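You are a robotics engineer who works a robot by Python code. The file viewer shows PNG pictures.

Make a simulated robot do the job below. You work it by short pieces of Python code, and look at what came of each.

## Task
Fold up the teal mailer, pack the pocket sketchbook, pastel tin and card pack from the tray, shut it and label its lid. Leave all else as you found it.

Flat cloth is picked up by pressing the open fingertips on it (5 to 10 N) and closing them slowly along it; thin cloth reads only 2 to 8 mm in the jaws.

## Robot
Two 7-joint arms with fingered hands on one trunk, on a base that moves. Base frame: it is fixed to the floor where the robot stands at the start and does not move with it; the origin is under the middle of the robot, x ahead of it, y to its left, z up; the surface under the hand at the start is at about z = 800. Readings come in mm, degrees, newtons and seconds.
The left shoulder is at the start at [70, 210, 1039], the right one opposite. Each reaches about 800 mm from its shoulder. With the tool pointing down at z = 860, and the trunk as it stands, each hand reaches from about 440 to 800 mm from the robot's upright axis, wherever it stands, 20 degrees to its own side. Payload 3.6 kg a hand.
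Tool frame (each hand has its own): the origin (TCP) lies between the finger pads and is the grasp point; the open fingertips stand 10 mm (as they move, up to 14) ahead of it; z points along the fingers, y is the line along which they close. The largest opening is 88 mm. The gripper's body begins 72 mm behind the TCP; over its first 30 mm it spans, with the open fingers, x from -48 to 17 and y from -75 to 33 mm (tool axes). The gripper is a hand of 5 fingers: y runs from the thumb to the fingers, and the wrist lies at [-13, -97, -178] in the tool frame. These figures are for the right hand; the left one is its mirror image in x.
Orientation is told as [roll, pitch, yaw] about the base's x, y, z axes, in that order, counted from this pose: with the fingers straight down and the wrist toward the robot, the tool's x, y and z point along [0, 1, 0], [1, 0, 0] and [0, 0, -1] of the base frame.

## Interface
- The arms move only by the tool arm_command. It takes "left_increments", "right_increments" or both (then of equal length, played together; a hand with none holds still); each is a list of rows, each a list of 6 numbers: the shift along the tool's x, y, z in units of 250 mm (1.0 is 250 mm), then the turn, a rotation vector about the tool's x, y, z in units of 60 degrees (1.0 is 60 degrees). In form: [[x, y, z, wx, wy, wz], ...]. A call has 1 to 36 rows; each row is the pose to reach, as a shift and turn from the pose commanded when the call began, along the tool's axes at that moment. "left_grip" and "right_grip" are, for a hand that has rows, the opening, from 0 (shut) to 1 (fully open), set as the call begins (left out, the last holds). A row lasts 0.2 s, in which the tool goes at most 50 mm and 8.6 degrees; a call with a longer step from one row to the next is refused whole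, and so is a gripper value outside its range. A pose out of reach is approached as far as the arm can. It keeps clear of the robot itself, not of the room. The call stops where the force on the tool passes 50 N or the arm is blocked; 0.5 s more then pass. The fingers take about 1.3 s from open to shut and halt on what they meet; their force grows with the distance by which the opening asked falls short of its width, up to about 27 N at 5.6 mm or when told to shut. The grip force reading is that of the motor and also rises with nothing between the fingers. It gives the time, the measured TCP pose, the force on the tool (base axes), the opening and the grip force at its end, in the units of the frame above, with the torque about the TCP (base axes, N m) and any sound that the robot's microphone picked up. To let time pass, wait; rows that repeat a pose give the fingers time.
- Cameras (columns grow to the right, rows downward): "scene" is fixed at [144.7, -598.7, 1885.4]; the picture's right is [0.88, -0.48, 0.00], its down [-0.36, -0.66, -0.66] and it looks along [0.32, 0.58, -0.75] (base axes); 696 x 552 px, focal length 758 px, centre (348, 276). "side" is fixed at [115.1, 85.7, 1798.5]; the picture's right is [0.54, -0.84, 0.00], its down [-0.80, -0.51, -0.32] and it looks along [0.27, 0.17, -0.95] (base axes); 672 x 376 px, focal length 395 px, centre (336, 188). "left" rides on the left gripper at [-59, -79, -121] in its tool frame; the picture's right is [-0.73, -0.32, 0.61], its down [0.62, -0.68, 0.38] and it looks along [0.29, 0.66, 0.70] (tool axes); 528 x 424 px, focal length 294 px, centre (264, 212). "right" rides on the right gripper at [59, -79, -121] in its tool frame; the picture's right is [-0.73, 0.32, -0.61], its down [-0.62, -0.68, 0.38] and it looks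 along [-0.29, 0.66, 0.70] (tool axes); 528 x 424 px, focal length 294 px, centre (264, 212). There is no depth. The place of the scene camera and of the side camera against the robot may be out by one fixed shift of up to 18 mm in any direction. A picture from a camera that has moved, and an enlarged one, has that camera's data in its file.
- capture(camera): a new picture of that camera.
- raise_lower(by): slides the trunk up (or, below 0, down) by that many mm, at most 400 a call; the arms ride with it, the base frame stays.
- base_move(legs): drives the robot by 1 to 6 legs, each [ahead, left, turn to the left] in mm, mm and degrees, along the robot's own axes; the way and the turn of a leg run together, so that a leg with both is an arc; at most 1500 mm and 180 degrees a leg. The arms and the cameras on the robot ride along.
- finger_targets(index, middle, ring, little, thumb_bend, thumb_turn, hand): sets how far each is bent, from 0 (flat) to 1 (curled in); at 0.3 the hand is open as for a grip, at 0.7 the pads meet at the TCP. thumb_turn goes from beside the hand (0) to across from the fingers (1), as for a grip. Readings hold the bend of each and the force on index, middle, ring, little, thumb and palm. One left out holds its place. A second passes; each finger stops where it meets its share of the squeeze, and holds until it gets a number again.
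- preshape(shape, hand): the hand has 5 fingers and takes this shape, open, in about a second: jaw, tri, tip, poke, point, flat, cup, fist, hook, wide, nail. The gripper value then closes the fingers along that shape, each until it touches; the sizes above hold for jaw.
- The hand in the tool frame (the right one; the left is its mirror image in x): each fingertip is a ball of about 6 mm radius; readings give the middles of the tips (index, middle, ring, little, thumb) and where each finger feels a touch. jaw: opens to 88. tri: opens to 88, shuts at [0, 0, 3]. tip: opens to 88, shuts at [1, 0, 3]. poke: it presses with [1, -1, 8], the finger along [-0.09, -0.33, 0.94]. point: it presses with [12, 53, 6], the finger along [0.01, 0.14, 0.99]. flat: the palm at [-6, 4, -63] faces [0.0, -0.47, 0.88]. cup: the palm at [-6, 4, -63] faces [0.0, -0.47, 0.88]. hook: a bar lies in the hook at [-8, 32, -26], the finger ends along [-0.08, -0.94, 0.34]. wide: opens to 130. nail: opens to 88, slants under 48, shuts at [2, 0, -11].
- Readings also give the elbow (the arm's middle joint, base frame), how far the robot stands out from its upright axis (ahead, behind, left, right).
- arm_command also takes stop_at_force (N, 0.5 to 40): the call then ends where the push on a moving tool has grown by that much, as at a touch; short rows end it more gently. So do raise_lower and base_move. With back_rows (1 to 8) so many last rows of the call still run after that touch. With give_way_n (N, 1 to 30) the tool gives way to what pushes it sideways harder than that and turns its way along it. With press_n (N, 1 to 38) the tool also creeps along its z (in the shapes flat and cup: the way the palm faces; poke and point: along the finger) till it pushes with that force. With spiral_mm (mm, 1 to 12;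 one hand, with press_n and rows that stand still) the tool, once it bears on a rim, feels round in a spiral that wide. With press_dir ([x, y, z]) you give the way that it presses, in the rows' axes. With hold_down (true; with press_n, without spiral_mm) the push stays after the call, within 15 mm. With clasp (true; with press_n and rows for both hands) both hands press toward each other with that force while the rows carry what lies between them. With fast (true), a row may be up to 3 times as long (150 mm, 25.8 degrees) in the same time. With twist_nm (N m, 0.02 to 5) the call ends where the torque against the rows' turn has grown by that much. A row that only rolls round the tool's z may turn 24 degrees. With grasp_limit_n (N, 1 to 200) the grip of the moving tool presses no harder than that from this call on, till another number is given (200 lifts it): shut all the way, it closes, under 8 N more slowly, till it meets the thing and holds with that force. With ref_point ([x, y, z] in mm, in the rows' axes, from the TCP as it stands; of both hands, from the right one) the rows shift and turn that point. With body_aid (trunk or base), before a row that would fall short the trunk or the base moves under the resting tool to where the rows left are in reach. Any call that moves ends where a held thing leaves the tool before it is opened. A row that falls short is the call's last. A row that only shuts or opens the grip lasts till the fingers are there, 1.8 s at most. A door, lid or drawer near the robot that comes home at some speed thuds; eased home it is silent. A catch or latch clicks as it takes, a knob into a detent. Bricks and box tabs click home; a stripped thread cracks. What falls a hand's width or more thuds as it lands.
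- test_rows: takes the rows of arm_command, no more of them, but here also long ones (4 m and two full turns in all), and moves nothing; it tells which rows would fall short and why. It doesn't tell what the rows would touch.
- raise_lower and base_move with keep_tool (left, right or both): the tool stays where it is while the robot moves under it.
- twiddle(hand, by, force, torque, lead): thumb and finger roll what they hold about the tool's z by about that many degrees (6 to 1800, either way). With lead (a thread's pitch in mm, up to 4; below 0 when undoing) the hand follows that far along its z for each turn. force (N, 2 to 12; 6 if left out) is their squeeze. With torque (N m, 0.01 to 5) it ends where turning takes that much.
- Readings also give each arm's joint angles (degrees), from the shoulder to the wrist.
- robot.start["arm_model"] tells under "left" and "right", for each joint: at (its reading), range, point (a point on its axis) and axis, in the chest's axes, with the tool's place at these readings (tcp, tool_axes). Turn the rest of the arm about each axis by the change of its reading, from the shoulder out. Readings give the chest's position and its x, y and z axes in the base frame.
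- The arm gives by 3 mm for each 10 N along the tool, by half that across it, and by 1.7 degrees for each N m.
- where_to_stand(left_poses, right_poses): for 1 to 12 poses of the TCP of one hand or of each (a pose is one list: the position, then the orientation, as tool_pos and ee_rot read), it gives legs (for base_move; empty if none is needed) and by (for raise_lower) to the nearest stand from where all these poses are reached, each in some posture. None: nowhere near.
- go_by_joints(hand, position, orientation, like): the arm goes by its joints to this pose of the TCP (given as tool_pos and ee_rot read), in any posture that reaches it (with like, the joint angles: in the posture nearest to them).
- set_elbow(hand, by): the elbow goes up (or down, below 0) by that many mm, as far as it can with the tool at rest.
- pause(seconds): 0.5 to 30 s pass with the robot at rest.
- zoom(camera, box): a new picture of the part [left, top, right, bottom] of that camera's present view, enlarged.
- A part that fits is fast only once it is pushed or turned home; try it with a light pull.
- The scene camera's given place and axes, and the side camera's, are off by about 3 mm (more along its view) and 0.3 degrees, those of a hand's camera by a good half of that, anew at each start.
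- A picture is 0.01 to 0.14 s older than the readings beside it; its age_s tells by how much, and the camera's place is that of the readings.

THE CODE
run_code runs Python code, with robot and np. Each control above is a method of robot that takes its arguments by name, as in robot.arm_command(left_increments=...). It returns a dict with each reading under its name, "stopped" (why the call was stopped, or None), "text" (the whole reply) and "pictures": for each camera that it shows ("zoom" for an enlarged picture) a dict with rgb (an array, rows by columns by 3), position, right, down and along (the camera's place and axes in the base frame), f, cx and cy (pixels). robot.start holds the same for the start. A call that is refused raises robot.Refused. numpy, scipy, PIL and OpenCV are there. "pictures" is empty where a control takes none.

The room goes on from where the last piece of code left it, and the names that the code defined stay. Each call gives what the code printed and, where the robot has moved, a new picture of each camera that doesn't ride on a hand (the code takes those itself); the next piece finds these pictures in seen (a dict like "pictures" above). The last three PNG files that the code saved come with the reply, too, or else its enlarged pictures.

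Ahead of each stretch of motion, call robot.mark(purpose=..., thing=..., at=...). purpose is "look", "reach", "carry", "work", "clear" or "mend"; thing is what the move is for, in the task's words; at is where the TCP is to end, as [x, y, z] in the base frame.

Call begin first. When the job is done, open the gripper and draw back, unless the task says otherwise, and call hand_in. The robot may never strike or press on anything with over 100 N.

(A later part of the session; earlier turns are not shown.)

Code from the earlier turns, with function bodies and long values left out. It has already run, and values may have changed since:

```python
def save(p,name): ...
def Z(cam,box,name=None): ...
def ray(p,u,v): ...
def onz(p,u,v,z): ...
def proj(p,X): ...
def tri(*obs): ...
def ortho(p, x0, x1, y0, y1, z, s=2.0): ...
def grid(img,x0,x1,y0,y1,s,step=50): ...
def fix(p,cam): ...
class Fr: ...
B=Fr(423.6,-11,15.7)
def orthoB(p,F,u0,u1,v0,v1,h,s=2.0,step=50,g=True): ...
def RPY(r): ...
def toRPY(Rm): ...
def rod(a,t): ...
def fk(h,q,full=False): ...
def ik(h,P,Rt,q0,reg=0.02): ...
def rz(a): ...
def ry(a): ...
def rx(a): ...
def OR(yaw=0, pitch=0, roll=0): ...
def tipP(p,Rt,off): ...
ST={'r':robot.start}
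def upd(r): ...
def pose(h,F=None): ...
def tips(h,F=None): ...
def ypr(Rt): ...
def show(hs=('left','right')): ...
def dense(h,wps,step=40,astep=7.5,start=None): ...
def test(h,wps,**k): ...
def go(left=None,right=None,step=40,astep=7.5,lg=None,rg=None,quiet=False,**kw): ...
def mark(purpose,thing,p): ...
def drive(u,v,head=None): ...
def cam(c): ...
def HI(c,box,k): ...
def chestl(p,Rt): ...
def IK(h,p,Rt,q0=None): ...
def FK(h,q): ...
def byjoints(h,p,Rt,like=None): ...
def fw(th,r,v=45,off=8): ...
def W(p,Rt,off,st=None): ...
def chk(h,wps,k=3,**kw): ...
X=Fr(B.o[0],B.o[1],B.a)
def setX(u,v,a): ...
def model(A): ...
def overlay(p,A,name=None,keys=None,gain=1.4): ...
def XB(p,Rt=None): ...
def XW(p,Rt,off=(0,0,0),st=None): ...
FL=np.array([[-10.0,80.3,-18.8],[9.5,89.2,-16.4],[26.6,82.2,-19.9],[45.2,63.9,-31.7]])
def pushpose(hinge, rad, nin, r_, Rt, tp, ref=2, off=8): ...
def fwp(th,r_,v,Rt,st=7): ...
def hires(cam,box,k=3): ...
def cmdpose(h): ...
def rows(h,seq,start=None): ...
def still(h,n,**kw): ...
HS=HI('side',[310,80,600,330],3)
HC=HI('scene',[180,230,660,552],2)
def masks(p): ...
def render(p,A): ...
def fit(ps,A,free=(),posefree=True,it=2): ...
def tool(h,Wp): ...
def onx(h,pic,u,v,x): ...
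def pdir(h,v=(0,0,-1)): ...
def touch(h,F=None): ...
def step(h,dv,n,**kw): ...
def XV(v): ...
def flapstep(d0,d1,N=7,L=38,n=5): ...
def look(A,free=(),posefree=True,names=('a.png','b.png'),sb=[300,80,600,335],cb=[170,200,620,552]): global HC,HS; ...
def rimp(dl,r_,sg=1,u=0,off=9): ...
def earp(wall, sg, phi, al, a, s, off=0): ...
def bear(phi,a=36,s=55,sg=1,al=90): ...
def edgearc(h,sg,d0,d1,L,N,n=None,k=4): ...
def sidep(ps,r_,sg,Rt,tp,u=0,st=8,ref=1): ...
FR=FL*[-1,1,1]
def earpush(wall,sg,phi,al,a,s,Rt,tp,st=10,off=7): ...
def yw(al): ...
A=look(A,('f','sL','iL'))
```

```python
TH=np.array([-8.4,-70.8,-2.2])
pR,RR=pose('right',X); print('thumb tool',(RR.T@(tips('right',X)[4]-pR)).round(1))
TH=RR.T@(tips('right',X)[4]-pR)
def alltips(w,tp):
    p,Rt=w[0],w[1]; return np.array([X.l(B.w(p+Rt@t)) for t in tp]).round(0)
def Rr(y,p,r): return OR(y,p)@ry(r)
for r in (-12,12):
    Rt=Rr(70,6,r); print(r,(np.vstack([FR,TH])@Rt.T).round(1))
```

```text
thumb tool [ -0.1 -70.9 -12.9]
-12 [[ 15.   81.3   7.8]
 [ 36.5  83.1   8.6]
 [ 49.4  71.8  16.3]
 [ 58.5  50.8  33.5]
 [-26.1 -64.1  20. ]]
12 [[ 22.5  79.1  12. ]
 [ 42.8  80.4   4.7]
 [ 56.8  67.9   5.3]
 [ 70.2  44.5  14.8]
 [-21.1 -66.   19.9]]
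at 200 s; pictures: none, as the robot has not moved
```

```python
Rb=Rr(70,6,-12); Rb2=Rr(76,0,-8)
w=[XW([-48,-165,52],OR(90,-2),FR[1],st=22),XW([10,-205,42],Rr(82,2,-4),FR[1],st=40),XW([85,-218,22],Rr(74,5,-9),FR[1],st=40),XW([134,-213,11.5],Rb,FR[1],st=28)]
w2=[XW([136,-186,11.5],Rb,FR[1],st=12)]
for al in (10,25,40,55,70,85,100,112,124,134):
    k=al/134; Rt=Rr(70+6*k,6-6*k,-12+4*k)
    w2.append(earpush(1,-1,24,al,50,54,Rt,FR[:2],st=14,off=7))
for x in w+w2: print(alltips(x,np.vstack([FR,TH])).tolist())
test('right',w+w2)
```

```text
[[-68.0, -174.0, 54.0], [-48.0, -165.0, 52.0], [-31.0, -172.0, 55.0], [-12.0, -191.0, 66.0], [-57.0, -325.0, 43.0]]
[[-11.0, -211.0, 43.0], [10.0, -205.0, 42.0], [26.0, -214.0, 47.0], [41.0, -234.0, 61.0], [-21.0, -362.0, 43.0]]
[[64.0, -221.0, 22.0], [85.0, -218.0, 22.0], [99.0, -229.0, 29.0], [110.0, -250.0, 45.0], [33.0, -369.0, 31.0]]
[[113.0, -215.0, 11.0], [134.0, -213.0, 12.0], [147.0, -224.0, 19.0], [156.0, -245.0, 36.0], [71.0, -360.0, 23.0]]
[[115.0, -188.0, 11.0], [136.0, -186.0, 12.0], [149.0, -197.0, 19.0], [158.0, -218.0, 36.0], [73.0, -333.0, 23.0]]
[[120.0, -176.0, 23.0], [142.0, -174.0, 24.0], [155.0, -185.0, 32.0], [164.0, -207.0, 49.0], [80.0, -322.0, 34.0]]
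[[114.0, -174.0, 36.0], [135.0, -172.0, 37.0], [148.0, -183.0, 44.0], [158.0, -204.0, 61.0], [75.0, -321.0, 45.0]]
[[107.0, -169.0, 48.0], [128.0, -166.0, 49.0], [142.0, -177.0, 56.0], [152.0, -199.0, 73.0], [70.0, -316.0, 56.0]]
[[101.0, -160.0, 59.0], [122.0, -157.0, 59.0], [135.0, -168.0, 66.0], [146.0, -190.0, 82.0], [66.0, -307.0, 64.0]]
[[95.0, -148.0, 67.0], [116.0, -145.0, 67.0], [130.0, -156.0, 74.0], [140.0, -177.0, 90.0], [62.0, -295.0, 70.0]]
[[91.0, -135.0, 71.0], [112.0, -132.0, 72.0], [126.0, -143.0, 78.0], [137.0, -165.0, 93.0], [59.0, -284.0, 73.0]]
[[88.0, -122.0, 72.0], [110.0, -119.0, 73.0], [124.0, -130.0, 79.0], [135.0, -152.0, 94.0], [58.0, -271.0, 72.0]]
[[88.0, -111.0, 71.0], [109.0, -108.0, 72.0], [123.0, -119.0, 78.0], [134.0, -140.0, 93.0], [59.0, -260.0, 70.0]]
[[88.0, -101.0, 68.0], [110.0, -97.0, 68.0], [124.0, -108.0, 74.0], [135.0, -130.0, 89.0], [61.0, -250.0, 65.0]]
[[90.0, -93.0, 64.0], [111.0, -89.0, 64.0], [125.0, -100.0, 70.0], [137.0, -122.0, 84.0], [64.0, -242.0, 59.0]]
right 26 every row is in reach
right fingertips at the last pose, as now bent (base frame): [[516.0, -89.0, 864.0], [536.0, -80.0, 863.0], [551.0, -88.0, 871.0], [568.0, -106.0, 883.0], [520.0, -240.0, 860.0]]
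at 200 s; pictures: scene, side
```

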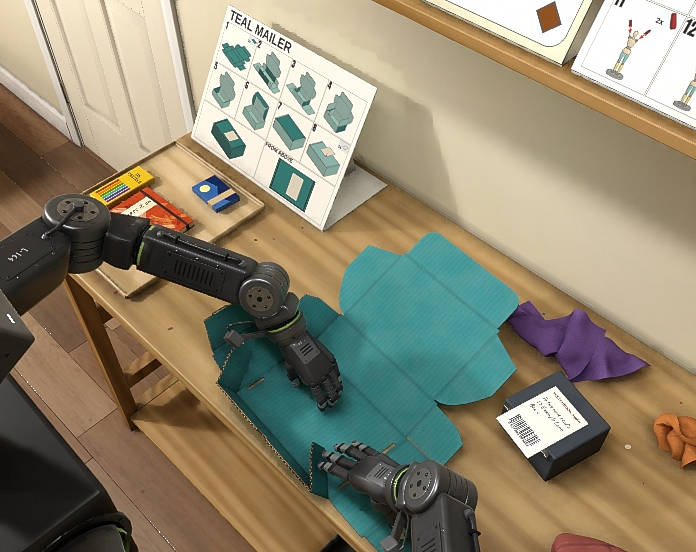

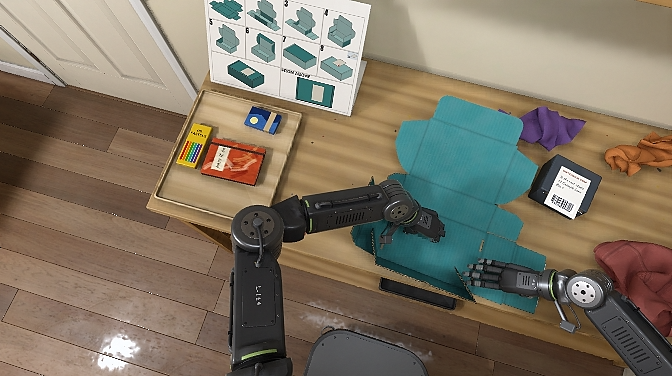

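```python
w=[XW([-48,-165,52],OR(90,-2),FR[1],st=22),XW([10,-205,42],Rr(82,2,-4),FR[1],st=40),XW([85,-218,22],Rr(74,5,-9),FR[1],st=40),XW([133,-212,11],Rb,FR[1],st=28),XW([135,-186,11],Rb,FR[1],st=13)]
mark('reach','mailer right back ear',w[-1][0])
go(right=w)
print(tips('right',X).round(1),touch('right'))
Z('side',[430,150,610,330],'a.png'); Z('scene',[340,360,560,552],'b.png')
```

```text
t 202.9 stopped: None
right tcp [  62.9 -280.9    1.9] ypr [ 65.7   6.2 -12.2] F [-1.1 -6.9  0.2] gap 133.9 ff [6.6, 0.0, 0.1, 0.0, 0.0, 0.1] q [ 62  57 -80  83  93 -45 -52]
[[ 112.7 -193.7    9.2]
 [ 133.2 -189.5   10. ]
 [ 146.6 -201.5   18. ]
 [ 155.5 -221.1   34.3]
 [  70.9 -336.4   22.1]] [[108.1, -192.5, 21.4], None, None, None, None]
at 203 s; pictures: scene, side, a.png, b.png
```

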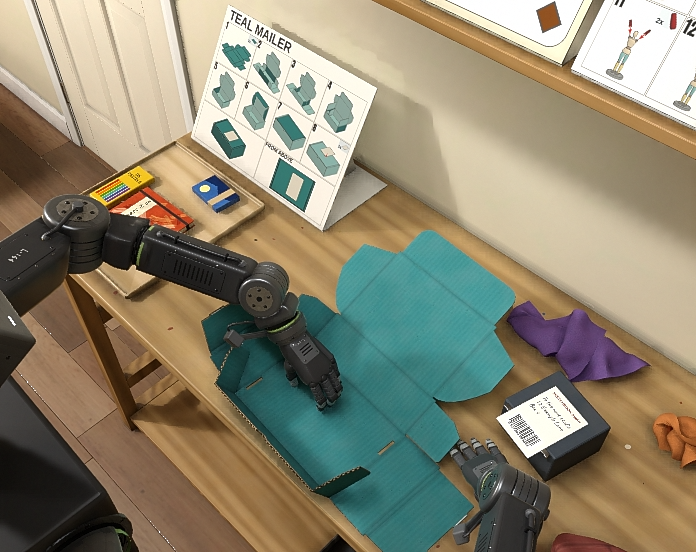

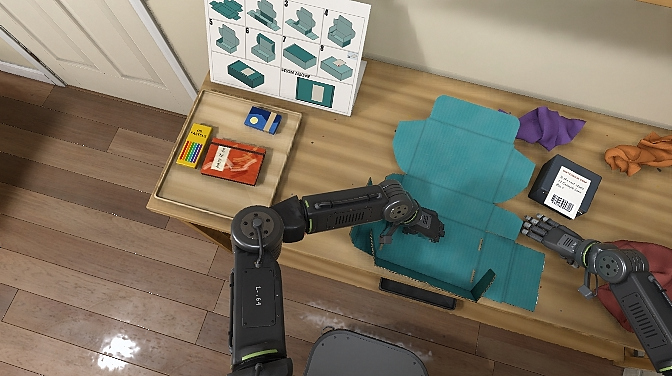

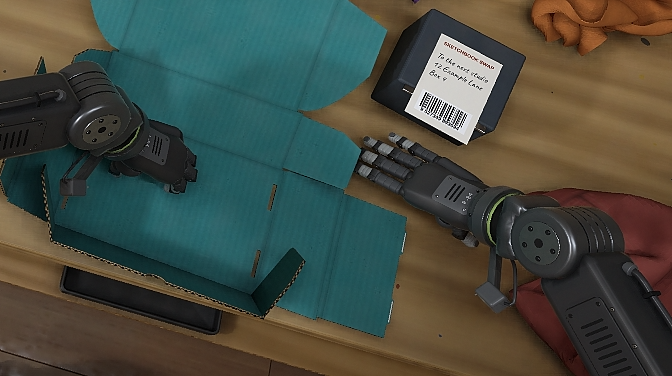

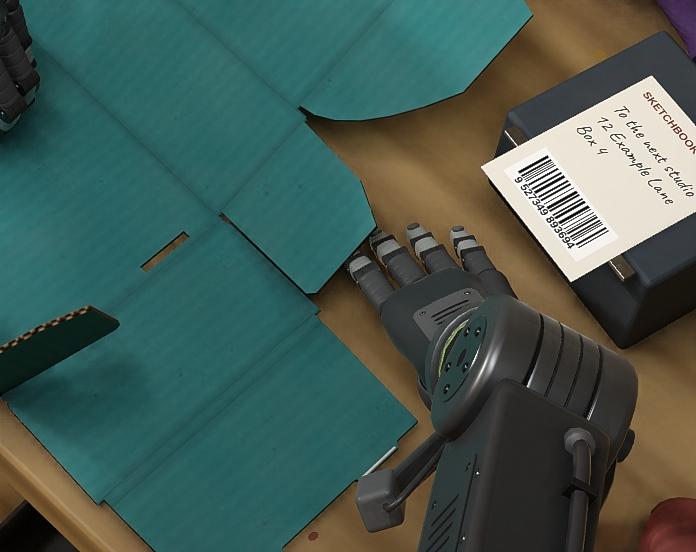

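```python
A['fR']=68
A=look(A,('f','b','fR'),names=None)
overlay(HS,A,'a.png')
Z('scene',[430,425,500,480],'b.png')
save(cam('right'),'c.png')
print(tips('right',X).round(1))
```

```text
uva [-13.9   1.1  -3.2] {'f': 66.4, 'lL': 1.9, 'bL': 62.0, 'iL': 47.0, 'sL': 36.0, 'fL': 70.0, 'b': 23.6, 'lid': 0.1, 'fR': 70.1} 11918
[[ 109.7 -198.8    9.2]
 [ 130.2 -194.9   10. ]
 [ 143.4 -207.2   18. ]
 [ 152.  -226.9   34.3]
 [  65.3 -340.8   22.1]]
at 203 s; pictures: a.png, b.png, c.png
```

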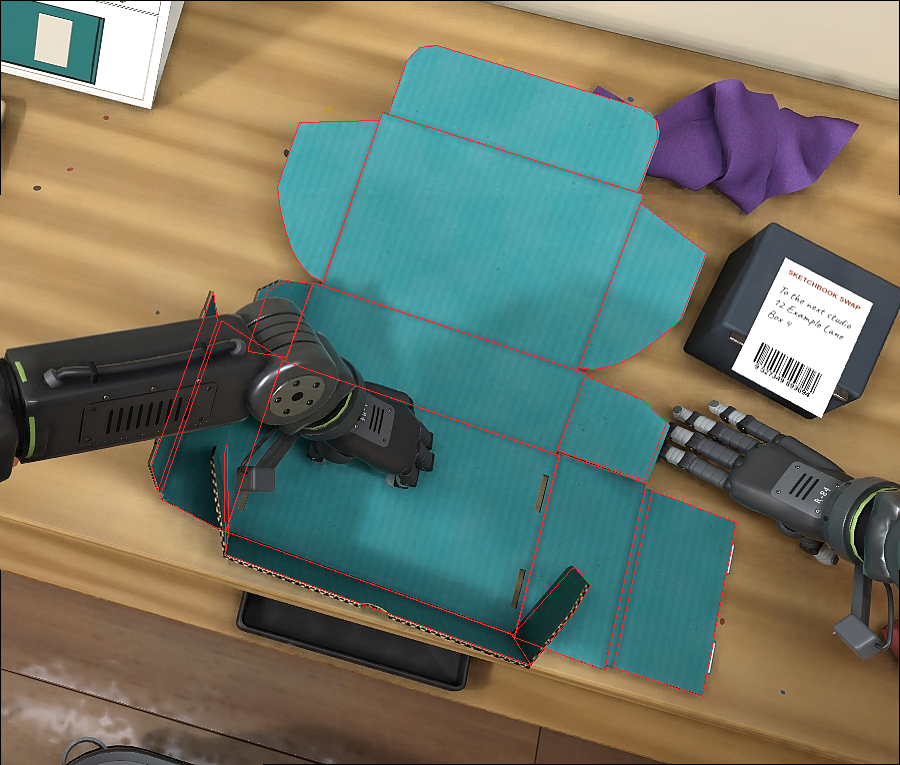

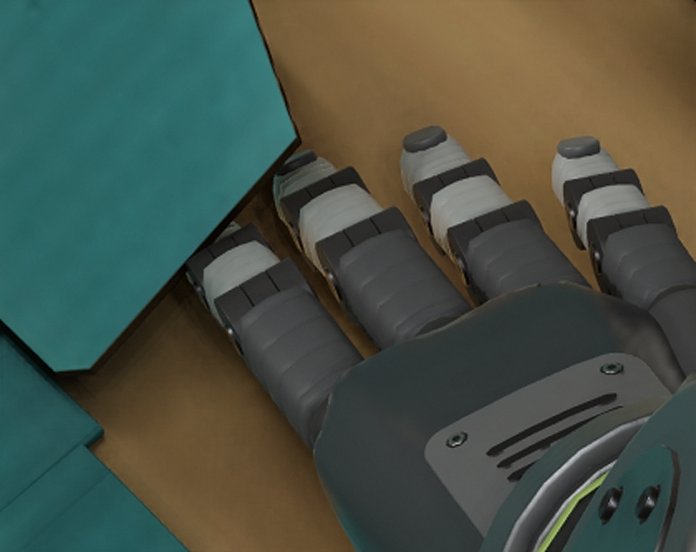

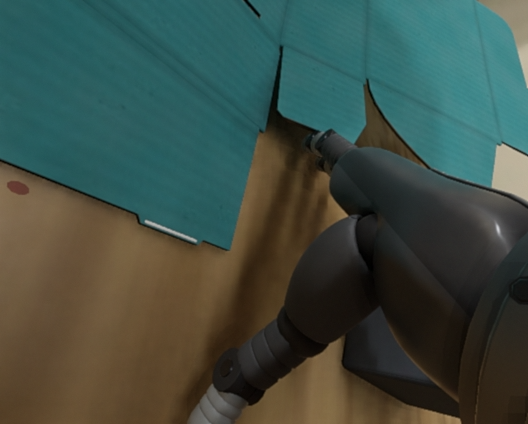

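```python
w2=[]
for al,s,p_ in ((10,77,4),(22,74,2),(36,66,0),(52,59,-1),(68,55,-2),(84,54,-2),(98,54,-2),(111,54,-2),(123,54,-2),(133,54,-2)):
    k=al/134; Rt=Rr(70+6*k,p_,-12+4*k)
    w2.append(earpush(1,-1,24,al,42+6*k,s,Rt,FR[:2],st=11,off=6))
for x in w2: print(alltips(x,np.vstack([FR,TH])).tolist())
mark('work','mailer right back ear',w2[-1][0])
go(right=w2[:3])
print(tips('right',X).round(1),touch('right'))
Z('scene',[340,360,560,552],'b.png')
```

```text
[[111.0, -199.0, 25.0], [133.0, -197.0, 26.0], [145.0, -208.0, 33.0], [155.0, -230.0, 50.0], [71.0, -345.0, 32.0]]
[[105.0, -193.0, 39.0], [126.0, -191.0, 40.0], [139.0, -203.0, 47.0], [149.0, -225.0, 63.0], [66.0, -340.0, 40.0]]
[[99.0, -179.0, 50.0], [121.0, -177.0, 51.0], [134.0, -189.0, 58.0], [143.0, -211.0, 73.0], [62.0, -326.0, 46.0]]
[[94.0, -164.0, 59.0], [116.0, -161.0, 60.0], [129.0, -173.0, 66.0], [139.0, -196.0, 81.0], [59.0, -311.0, 52.0]]
[[90.0, -149.0, 65.0], [112.0, -146.0, 66.0], [125.0, -158.0, 72.0], [135.0, -180.0, 86.0], [57.0, -296.0, 55.0]]
[[87.0, -135.0, 69.0], [108.0, -132.0, 70.0], [122.0, -144.0, 76.0], [133.0, -166.0, 90.0], [55.0, -283.0, 59.0]]
[[85.0, -123.0, 70.0], [107.0, -120.0, 71.0], [120.0, -131.0, 77.0], [131.0, -154.0, 91.0], [55.0, -271.0, 61.0]]
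[[85.0, -111.0, 70.0], [106.0, -108.0, 70.0], [120.0, -119.0, 76.0], [132.0, -141.0, 90.0], [57.0, -260.0, 60.0]]
[[86.0, -101.0, 66.0], [108.0, -97.0, 67.0], [122.0, -108.0, 73.0], [133.0, -131.0, 87.0], [59.0, -250.0, 57.0]]
[[88.0, -93.0, 62.0], [109.0, -89.0, 63.0], [124.0, -100.0, 69.0], [135.0, -122.0, 82.0], [62.0, -242.0, 53.0]]
t 205.2 stopped: None
right tcp [  59.4 -260.4   33.1] ypr [ 68.3   0.4 -10.7] F [-0.3 -0.7 -1.5] gap 142.1 ff [0.7, 0.0, 0.0, 0.1, 0.0, 0.1] q [ 63  60 -78  87 101 -46 -57]
[[ 103.4 -171.5   57.5]
 [ 121.8 -174.4   50.2]
 [ 136.  -185.1   58. ]
 [ 144.8 -207.8   71.2]
 [  63.4 -323.4   46.3]] [[99.8, -168.6, 62.8], None, None, None, None]
at 205 s; pictures: scene, side, b.png
```

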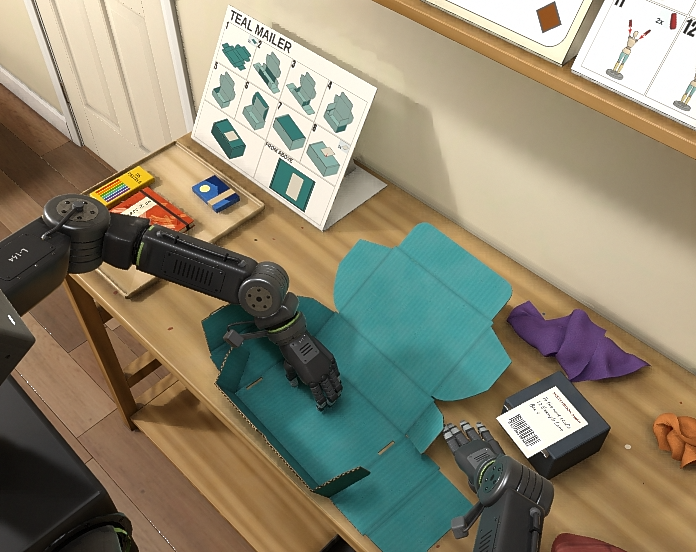

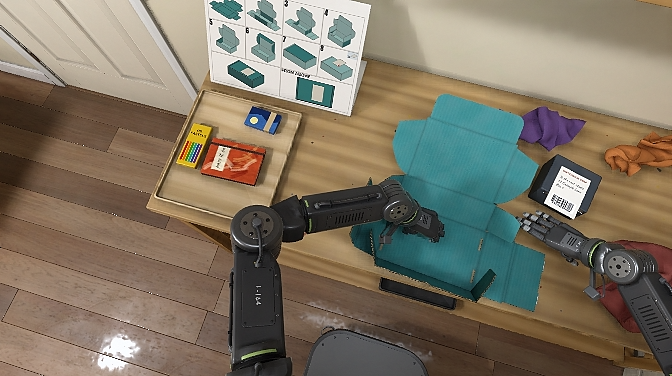

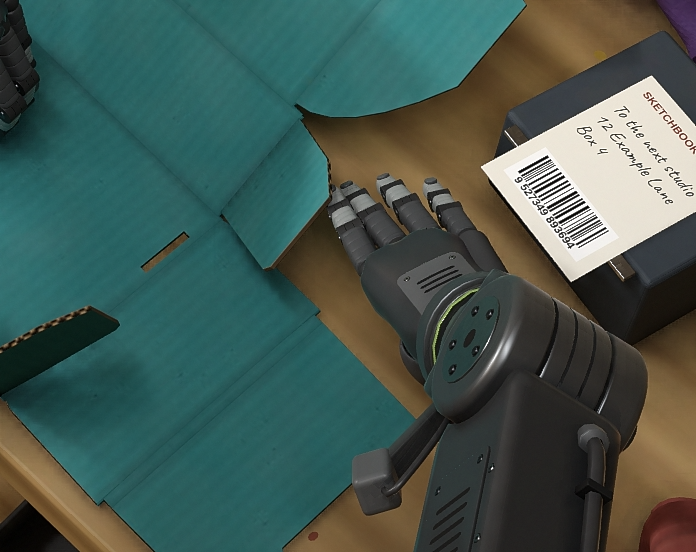

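```python
A['bR']=45;A['b']=27
A=look(A,('b','bR','lid'),names=None)
overlay(HC,A,'a.png')
pR,RR=pose('right',X); FRn=(tips('right',X)[:4]-pR)@RR; print(FRn.round(1))
print(ST['r'].get('right_finger_bend'), [k for k in ST['r'] if k.startswith('right')])
```

```text
uva [-14.2   0.5  -3.1] {'f': 66.4, 'lL': 1.9, 'bL': 62.0, 'iL': 47.0, 'sL': 36.0, 'fL': 70.0, 'b': 31.9, 'lid': -2.2, 'fR': 70.1, 'bR': 41.8} 11718
[[  7.6  85.8 -26.9]
 [ -9.1  88.9 -16.3]
 [-27.1  83.2 -20.8]
 [-44.8  64.4 -30.8]]
None ['right_tool_pos', 'right_ee_rot', 'right_wrist_force', 'right_wrist_torque', 'right_finger_gap', 'right_finger_force', 'right_shape', 'right_bend', 'right_finger forces', 'right_fingertips', 'right_touch', 'right_joint angles', 'right_elbow', "right joints allow a turn about the tool's z of"]
at 205 s; pictures: a.png
```

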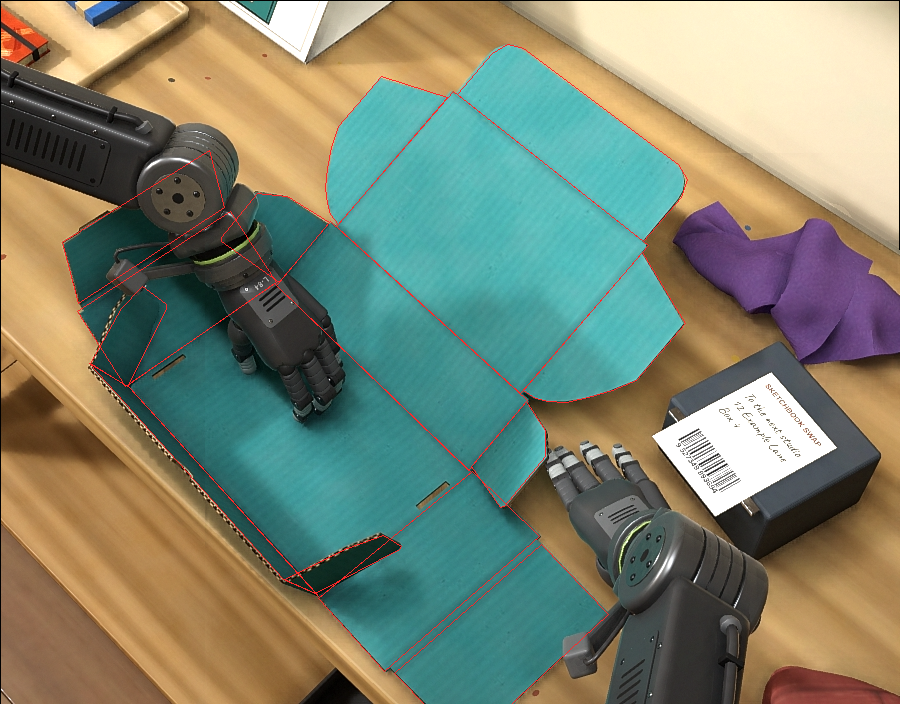

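```python
w2=[]
for al,s,ph in ((54,61,32),(68,57,31),(84,55,30),(98,55,29),(111,55,28),(123,55,27),(133,55,26)):
    k=al/134; Rt=Rr(70+6*k,0,-12+4*k)
    w2.append(earpush(1,-1,ph,al,46+4*k,s,Rt,FRn[:2],st=12,off=6))
for x in w2: print(alltips(x,np.vstack([FRn,TH])).tolist())
go(right=w2)
print(tips('right',X).round(1),touch('right'))
A['bR']=130
A=look(A,('b',),names=None)
overlay(HC,A,'a.png'); overlay(HS,A,'b.png')
```

```text
[[94.0, -163.0, 67.0], [112.0, -165.0, 59.0], [126.0, -176.0, 67.0], [136.0, -198.0, 80.0], [56.0, -315.0, 54.0]]
[[91.0, -149.0, 72.0], [110.0, -151.0, 64.0], [124.0, -162.0, 72.0], [134.0, -184.0, 85.0], [55.0, -302.0, 59.0]]
[[88.0, -133.0, 76.0], [107.0, -135.0, 68.0], [121.0, -146.0, 76.0], [131.0, -168.0, 89.0], [54.0, -286.0, 64.0]]
[[86.0, -118.0, 79.0], [104.0, -120.0, 71.0], [119.0, -130.0, 78.0], [130.0, -153.0, 91.0], [53.0, -272.0, 66.0]]
[[86.0, -107.0, 79.0], [104.0, -109.0, 71.0], [119.0, -119.0, 78.0], [130.0, -141.0, 90.0], [54.0, -261.0, 66.0]]
[[87.0, -96.0, 76.0], [105.0, -98.0, 68.0], [120.0, -108.0, 75.0], [131.0, -130.0, 88.0], [57.0, -250.0, 63.0]]
[[89.0, -88.0, 72.0], [108.0, -89.0, 64.0], [123.0, -99.0, 71.0], [134.0, -121.0, 83.0], [61.0, -242.0, 59.0]]
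t 208.3 stopped: None
right tcp [  54.2 -177.3   47.2] ypr [72.8 -0.3 -8.1] F [-0.4 -0.9  0.3] gap 136.6 ff [0.1, 0.6, 0.0, 0.0, 0.1, 0.0] q [ 66  52 -79  90  95 -48 -47]
[[  85.4  -91.9   65.9]
 [ 106.7  -86.9   68.6]
 [ 121.6 -100.3   71.9]
 [ 132.5 -121.3   84.3]
 [  59.2 -242.2   59.6]] [None, [110.2, -80.7, 68.7], None, None, None]
uva [-13.8   1.2  -3.2] {'f': 66.4, 'lL': 1.9, 'bL': 62.0, 'iL': 47.0, 'sL': 36.0, 'fL': 70.0, 'b': 28.0, 'lid': -2.2, 'fR': 70.1, 'bR': 130.0} 11025
at 208 s; pictures: scene, side, a.png, b.png
```

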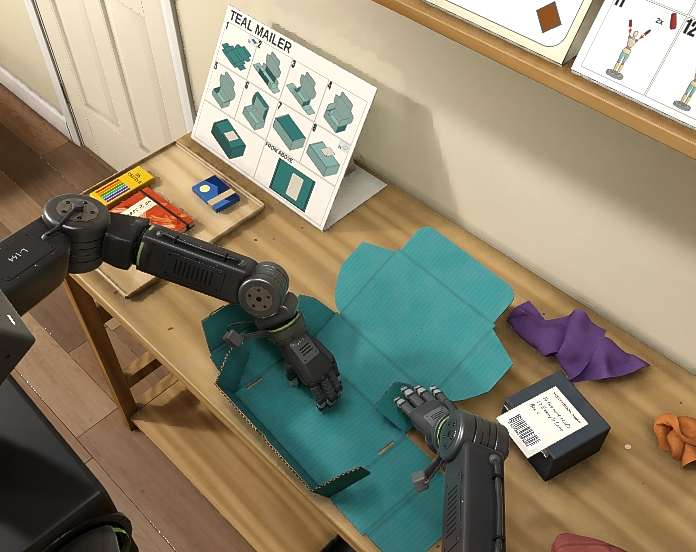

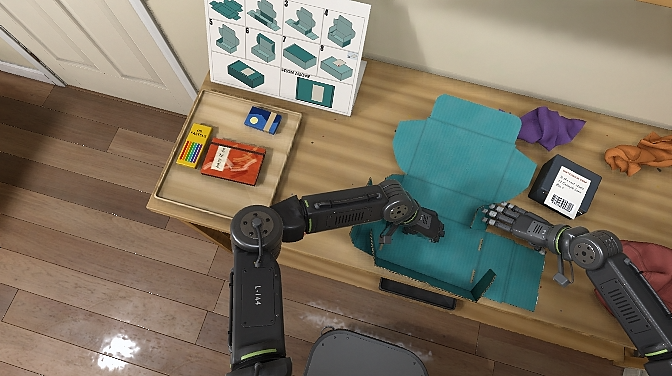

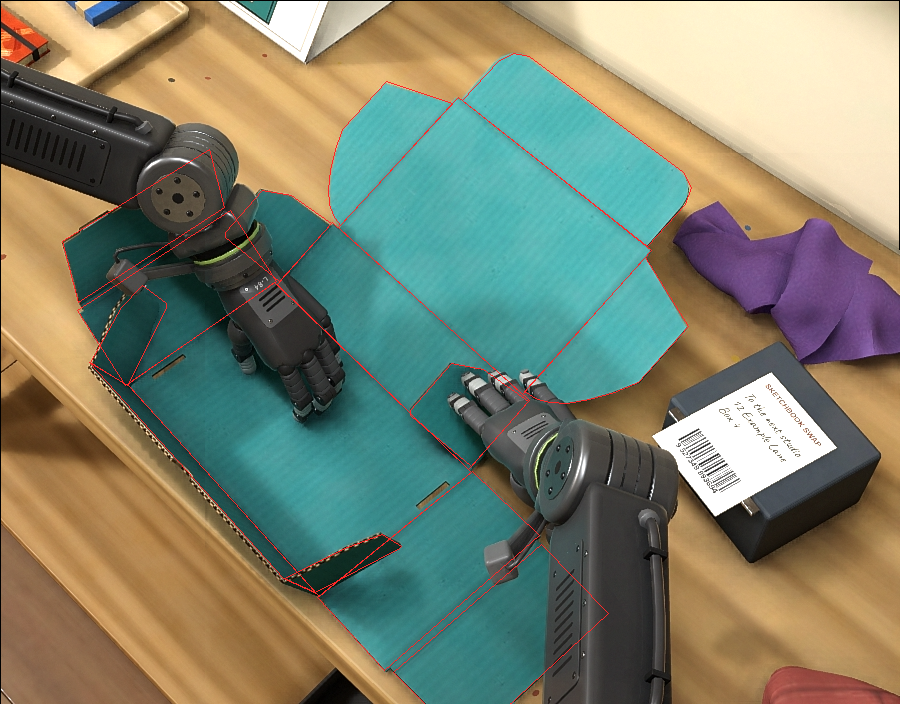

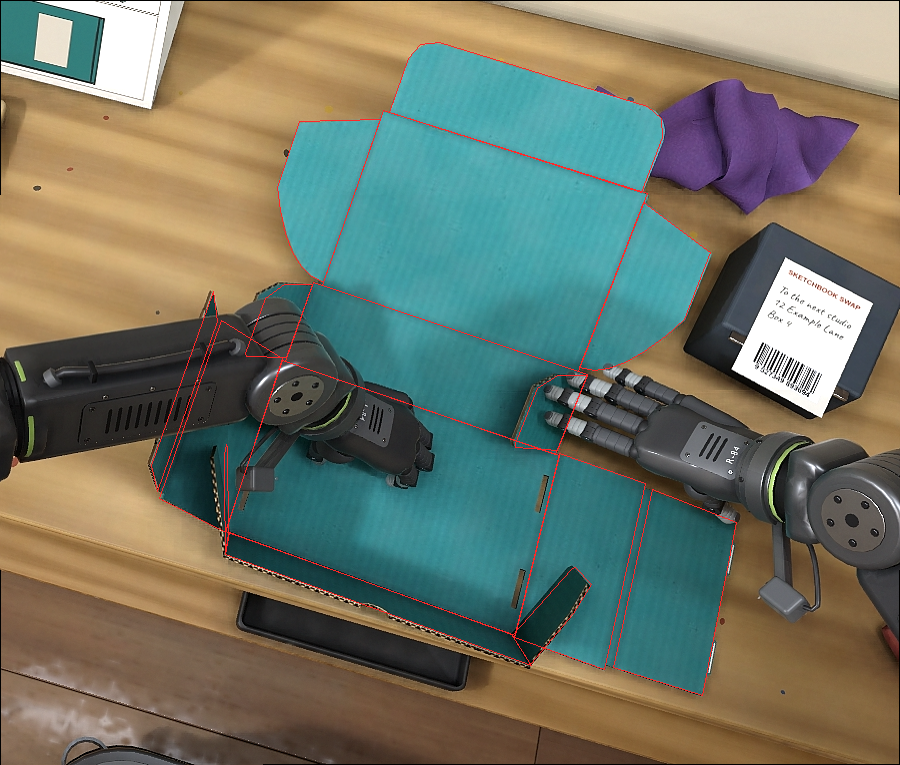

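```python
TNr=np.array([1.8,-13,-11.3]); Re=OR(80,-10)
w=[XW([103,-135,74],Rr(77,0,-8),FR[1],st=25),XW([85,-190,74],Rr(79,-4,-3),FR[1],st=35)]
mark('clear','mailer right back ear',w[-1][0])
go(right=w)
upd(robot.preshape(shape='nail',hand='right'))
w=[XW([8,-292,32],Re,TNr,st=22)]
mark('reach','mailer right side panel edge',w[-1][0])
go(right=w,rg=0.15)
print(tips('right',X).round(1))
upd(robot.finger_targets(index=0,middle=0,ring=0,little=0,hand='right'))
pR,RR=pose('right',X); print(((tips('right',X)-pR)@RR).round(1), ST['r']['right_bend'])
A['bR']=65
A=look(A,('b','bR'),names=None)
overlay(HC,A,'a.png'); overlay(HS,A,'b.png'); save(cam('right'),'c.png'); print(tips('right',X).round(1))
```

```text
t 209.8 stopped: None
right tcp [  31.8 -275.6   52. ] ypr [75.8 -4.4 -3.1] F [ 0.3 -0.1  0.3] gap 136.6 ff [0.1, 0.0, 0.0, 0.0, 0.0, 0.1] q [ 61  62 -72  82 116 -58 -72]
t 212.5 stopped: None
right tcp [ -17.2 -277.    23.4] ypr [76.9 -9.6  0. ] F [0.1 0.3 0.1] gap 24.1 ff [0.1, 0.0, 0.0, 0.0, 0.1, 0.0] q [ 51  67 -70  87 124 -55 -80]
[[  12.6 -263.9   36.5]
 [  18.5 -289.3   60.8]
 [  30.8 -295.2   67.3]
 [  40.1 -298.4   74.1]
 [   7.6 -293.7   31.8]]
[[  7.9  56.   -6.3]
 [ -8.   21.3  -7.9]
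 [-22.4  14.4 -14.1]
 [-32.7  10.7 -24.5]
 [  2.9  -7.9 -14.2]] [0.28, 0.63, 0.71, 0.73, 0.5, 1.0]
uva [-13.8   0.9  -3.2] {'f': 66.4, 'lL': 1.9, 'bL': 62.0, 'iL': 47.0, 'sL': 36.0, 'fL': 70.0, 'b': 26.9, 'lid': -2.2, 'fR': 70.1, 'bR': 66.9} 11354
[[  13.6 -223.1   39.2]
 [  23.4 -259.8   34.9]
 [  36.2 -270.    39.9]
 [  45.5 -277.1   49.5]
 [   7.5 -287.4   36.3]]
at 214 s; pictures: scene, side, a.png, b.png, c.png
```

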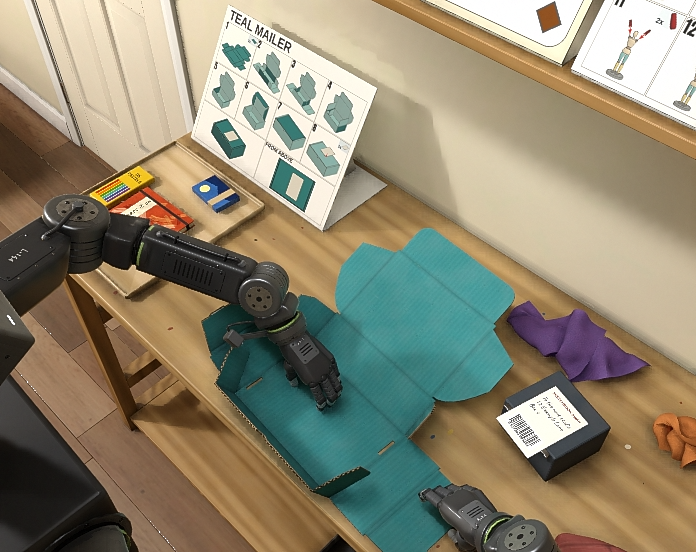

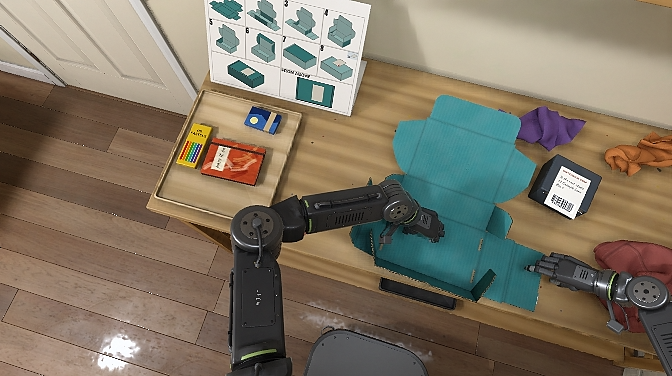

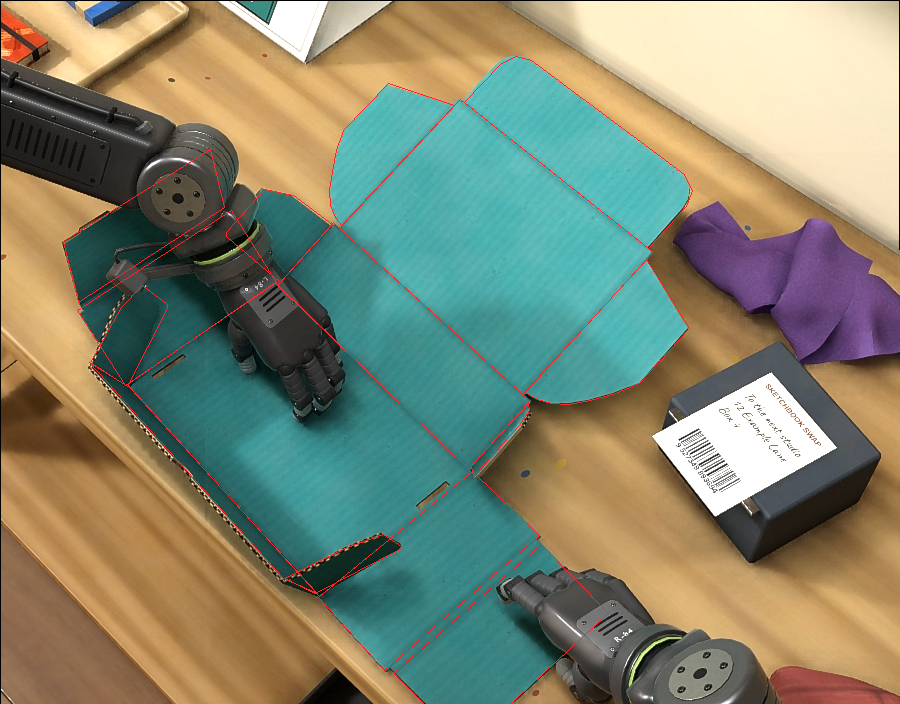

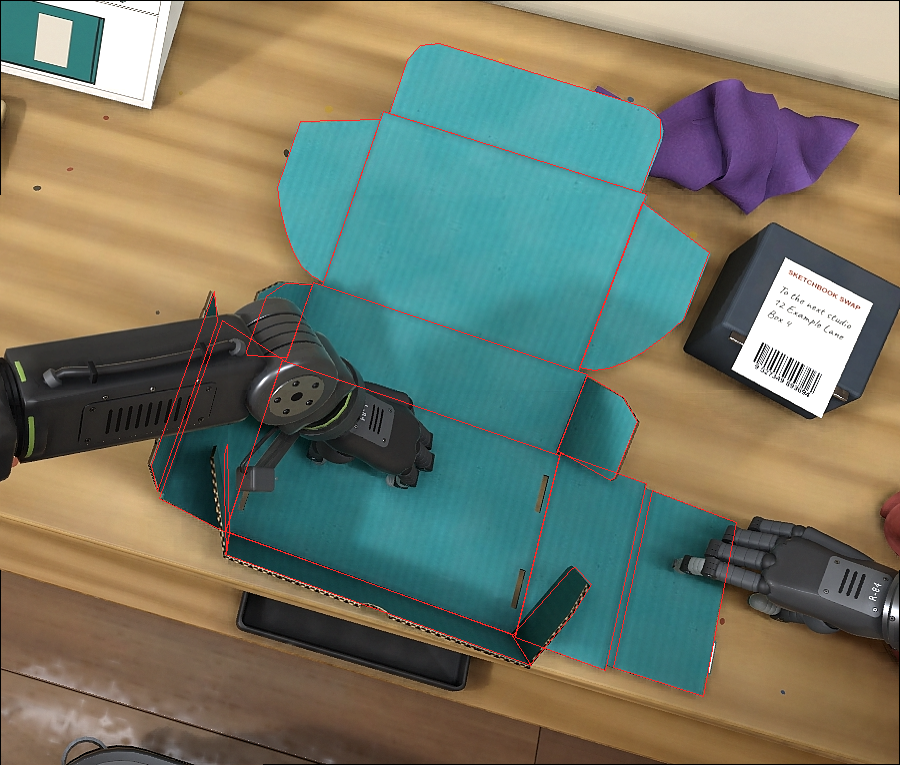

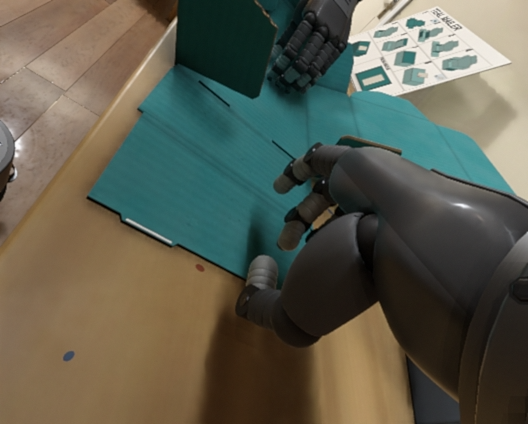

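```python
print(robot.test_rows(right_increments=[[0]*6])['text'])
save(cam('right'),'c.png'); print(ST['r']['text'][-900:])
```

```text
every row is in reach
right fingertips at the last pose, as now bent (base frame): [[471.0, -228.0, 838.0], [489.0, -262.0, 834.0], [503.0, -269.0, 839.0], [514.0, -274.0, 848.0], [479.0, -293.0, 835.0]]
.3, 87.8, 99.1, -45.0, -42.0]
left_elbow: [168.9, 291.8, 1068.5]
right_tool_pos: [482.1, -281.5, 823.6]
right_ee_rot: [0.1, -9.6, 92.6]
right_wrist_force: [0.5, -0.8, -0.2]
right_mean force: [-0.27, 0.4, 0.23]
right_wrist_torque: [0.0, 0.03, -0.01]
right_finger_gap: 50.3
right_finger_force: 0.1
right_shape: fingers
right_bend: [0.28, 0.63, 0.71, 0.73, 0.5, 1.0]
right_finger forces: [0.1, 0.1, 0.0, 0.0, 0.0, 0.0]
right_fingertips: [[7.9, 56.0, -6.3], [-8.0, 21.3, -7.9], [-22.4, 14.4, -14.1], [-32.7, 10.7, -24.5], [2.9, -7.9, -14.2]]
right_joint angles: [51.4, 67.1, -70.0, 86.6, 124.6, -55.3, -80.1]
right_elbow: [257.7, -541.4, 1075.0]
trunk travel left (down, up): [-692.0, 248.0]
robot x, y, heading: [-54.4, -130.0, 16.1]
stands out: [557.0, 267.0, 411.0, 548.0]
chest position: [-57.3, -129.7, 1155.7]
chest axes: [[0.962, 0.2732, -0.0007], [-0.2732, 0.962, 0.0008], [0.0009, -0.0006, 1.0]]
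at 214 s; pictures: scene, side, c.png
```

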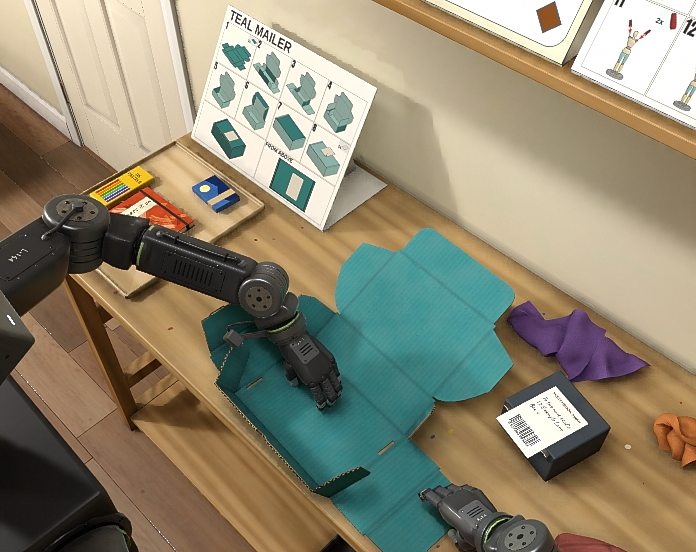

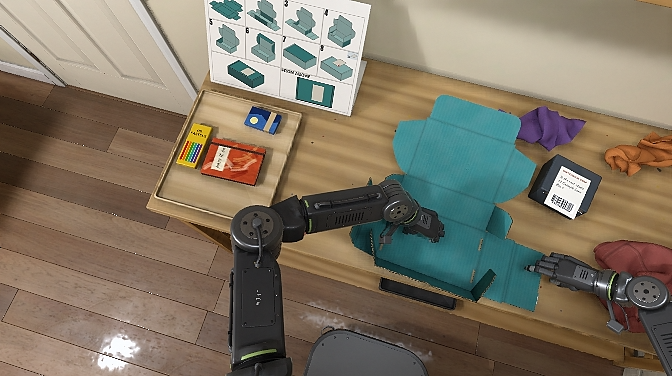

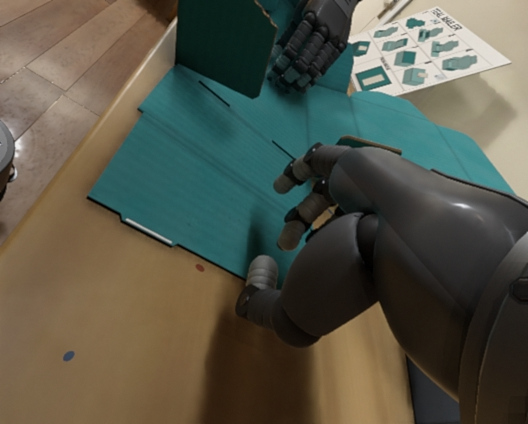

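```python
w=[XW([8,-291,16],Re,TNr,st=4)]
go(right=w)
pR,RR=pose('right',X); print(((tips('right',X)-pR)@RR).round(1), ST['r']['right_bend']); print(tips('right',X).round(1))
save(cam('right'),'c.png')
```

```text
t 216.0 stopped: None
right tcp [ -17.4 -277.2    5.4] ypr [ 76.7 -10.2  -0.4] F [0.5 0.5 0.5] gap 74.7 ff [0.1, 0.0, 0.0, 0.1, 0.0, 0.0] q [ 51  66 -72  85 126 -54 -83]
[[ 10.   81.3 -20.9]
 [ -9.3  71.4  -7.6]
 [-26.   65.5 -10.4]
 [-40.5  53.4 -23.5]
 [  2.9  -7.9 -14.2]] [0.0, 0.14, 0.18, 0.24, 1.0, 1.0]
[[  15.5 -200.9   40.3]
 [  33.3 -211.6   25.6]
 [  48.6 -220.8   27.4]
 [  60.3 -237.3   38.3]
 [   7.4 -287.5   18. ]]
at 216 s; pictures: scene, side, c.png
```

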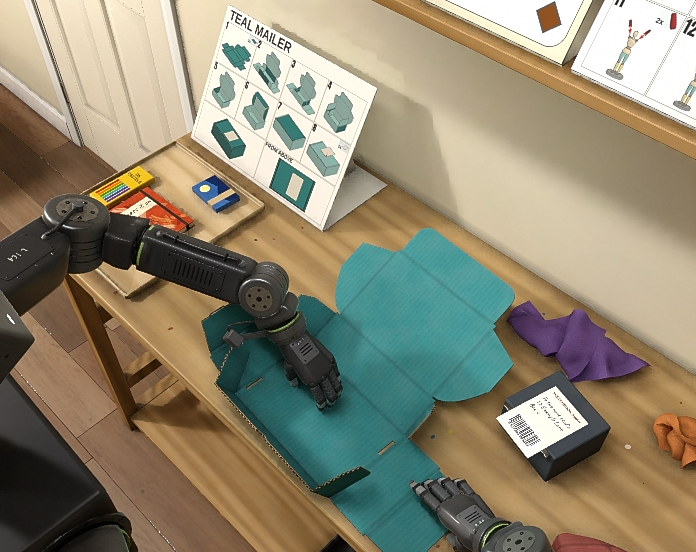

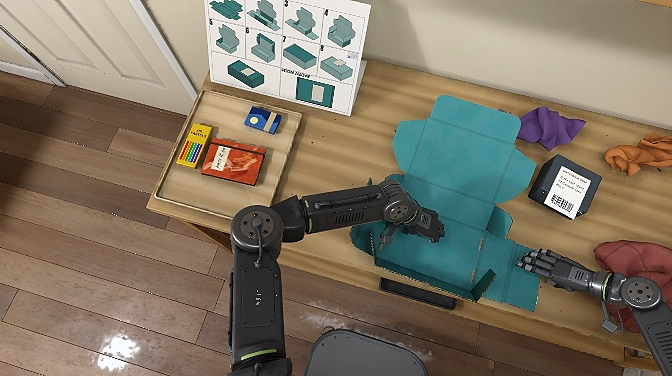

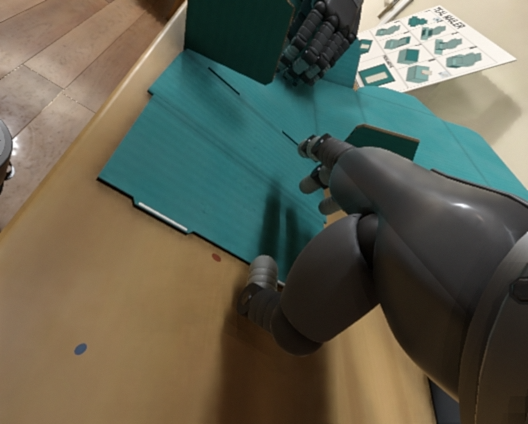

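```python
TNr=np.array([2.9,-7.9,-14.2]); Re=OR(80,-7)
mark('work','mailer right side panel',XW([8,-276,8],Re,TNr)[0])
still('left',2,press_n=32,hold_down=True,press_dir=pdir('left'))
go(right=[XW([8,-288,11],Re,TNr,st=4)])
still('right',3,press_n=3,press_dir=pdir('right'))
print(tips('right',X).round(1),touch('right'))
```

```text
t 217.1 stopped: None
left tcp [-2.4 35.9 12.7] ypr [-88.1  -0.2   0.4] F [ 2.8  1.7 32. ] gap 50.1 ff [12.9, 3.7, 0.0, 0.0, 15.9, 0.0] q [ 72  31 -94  87  99 -45 -42]
t 218.1 stopped: None
right tcp [ -17.1 -278.5   -0.4] ypr [76.8 -7.1  0.3] F [-0.1  0.5 -0.1] gap 74.8 ff [0.1, 0.0, 0.0, 0.0, 0.1, 0.1] q [ 52  65 -73  84 123 -54 -80]
t 219.4 stopped: None
right tcp [ -17.2 -278.1   -3.8] ypr [76.8 -7.2  0.3] F [ 0.4 -0.6  0.3] gap 74.7 ff [0.0, 0.0, 0.0, 0.0, 0.6, 0.1] q [ 52  64 -73  84 123 -54 -81]
[[  16.1 -200.2   27.2]
 [  36.9 -194.3   24.5]
 [  53.  -206.4   25.8]
 [  67.3 -227.5   34.8]
 [   7.9 -289.3    9.5]] [None, None, None, None, [7.5, -307.3, 0.6]]
at 219 s; pictures: scene, side
```

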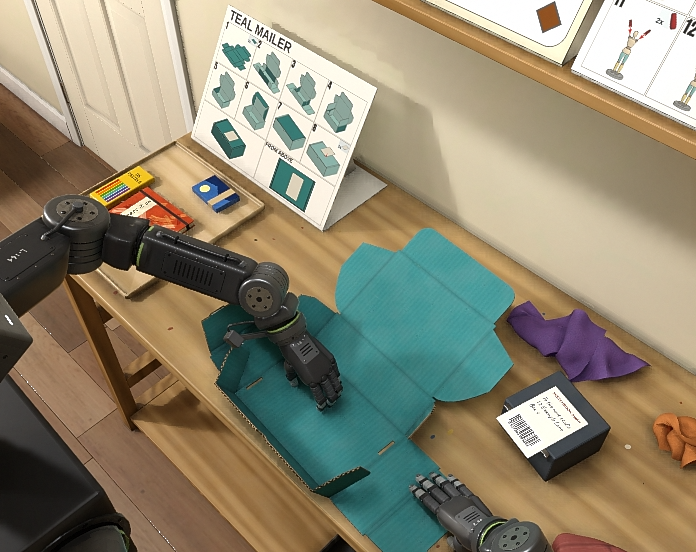

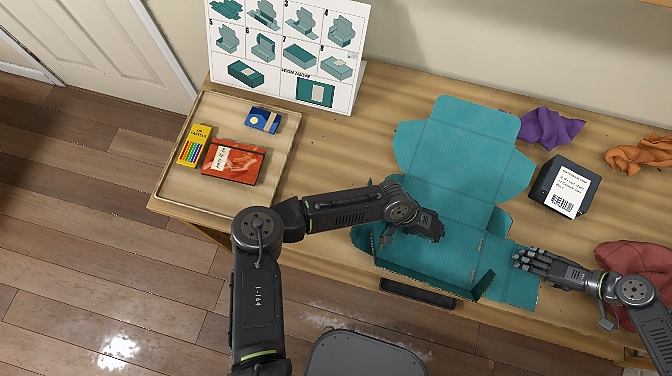

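```python
pR,RR=pose('right',X); kn=RR.T@(np.array([7.5,-307.3,0.6])-pR); print(kn)
Re=OR(80,-1)
go(right=[XW([7.5,-306,0.6],Re,kn,st=4)],astep=2,press_n=3,press_dir=pdir('right'))
print(tips('right',X).round(1),touch('right'))
step('right',XV([0,9,0]),5,press_n=3,press_dir=pdir('right'))
print(tips('right',X).round(1),touch('right'))
Z('right',[200,220,330,330],'a.png')
```

```text
[ -0.1404225  -28.20630517  -7.99910097]
t 220.9 stopped: None
right tcp [ -17.1 -278.    -8.4] ypr [76.9 -0.6 -0.1] F [-0.4 -1.1  5.4] gap 75.3 ff [0.0, 0.0, 0.1, 0.0, 5.4, 0.0] q [ 55  64 -76  86 114 -53 -72]
[[  16.5 -196.9   13.3]
 [  37.3 -191.4    9.8]
 [  53.4 -203.2   12.2]
 [  66.9 -223.    22.2]
 [   7.8 -286.9    6.4]] [None, None, None, None, [4.2, -288.5, -0.9]]
t 222.6 stopped: None
right tcp [ -17.1 -270.1   -7.6] ypr [76.8 -0.6 -0.1] F [-0.8 -2.   3.7] gap 75.3 ff [0.0, 0.0, 0.0, 0.0, 6.3, 0.0] q [ 55  63 -76  87 113 -53 -71]
[[  16.1 -189.2   14.1]
 [  36.9 -183.6   10.6]
 [  53.  -195.5   13. ]
 [  66.4 -215.3   23. ]
 [   7.3 -279.1    7.2]] [None, None, None, None, [7.4, -278.1, 1.1]]
at 223 s; pictures: scene, side, a.png
```

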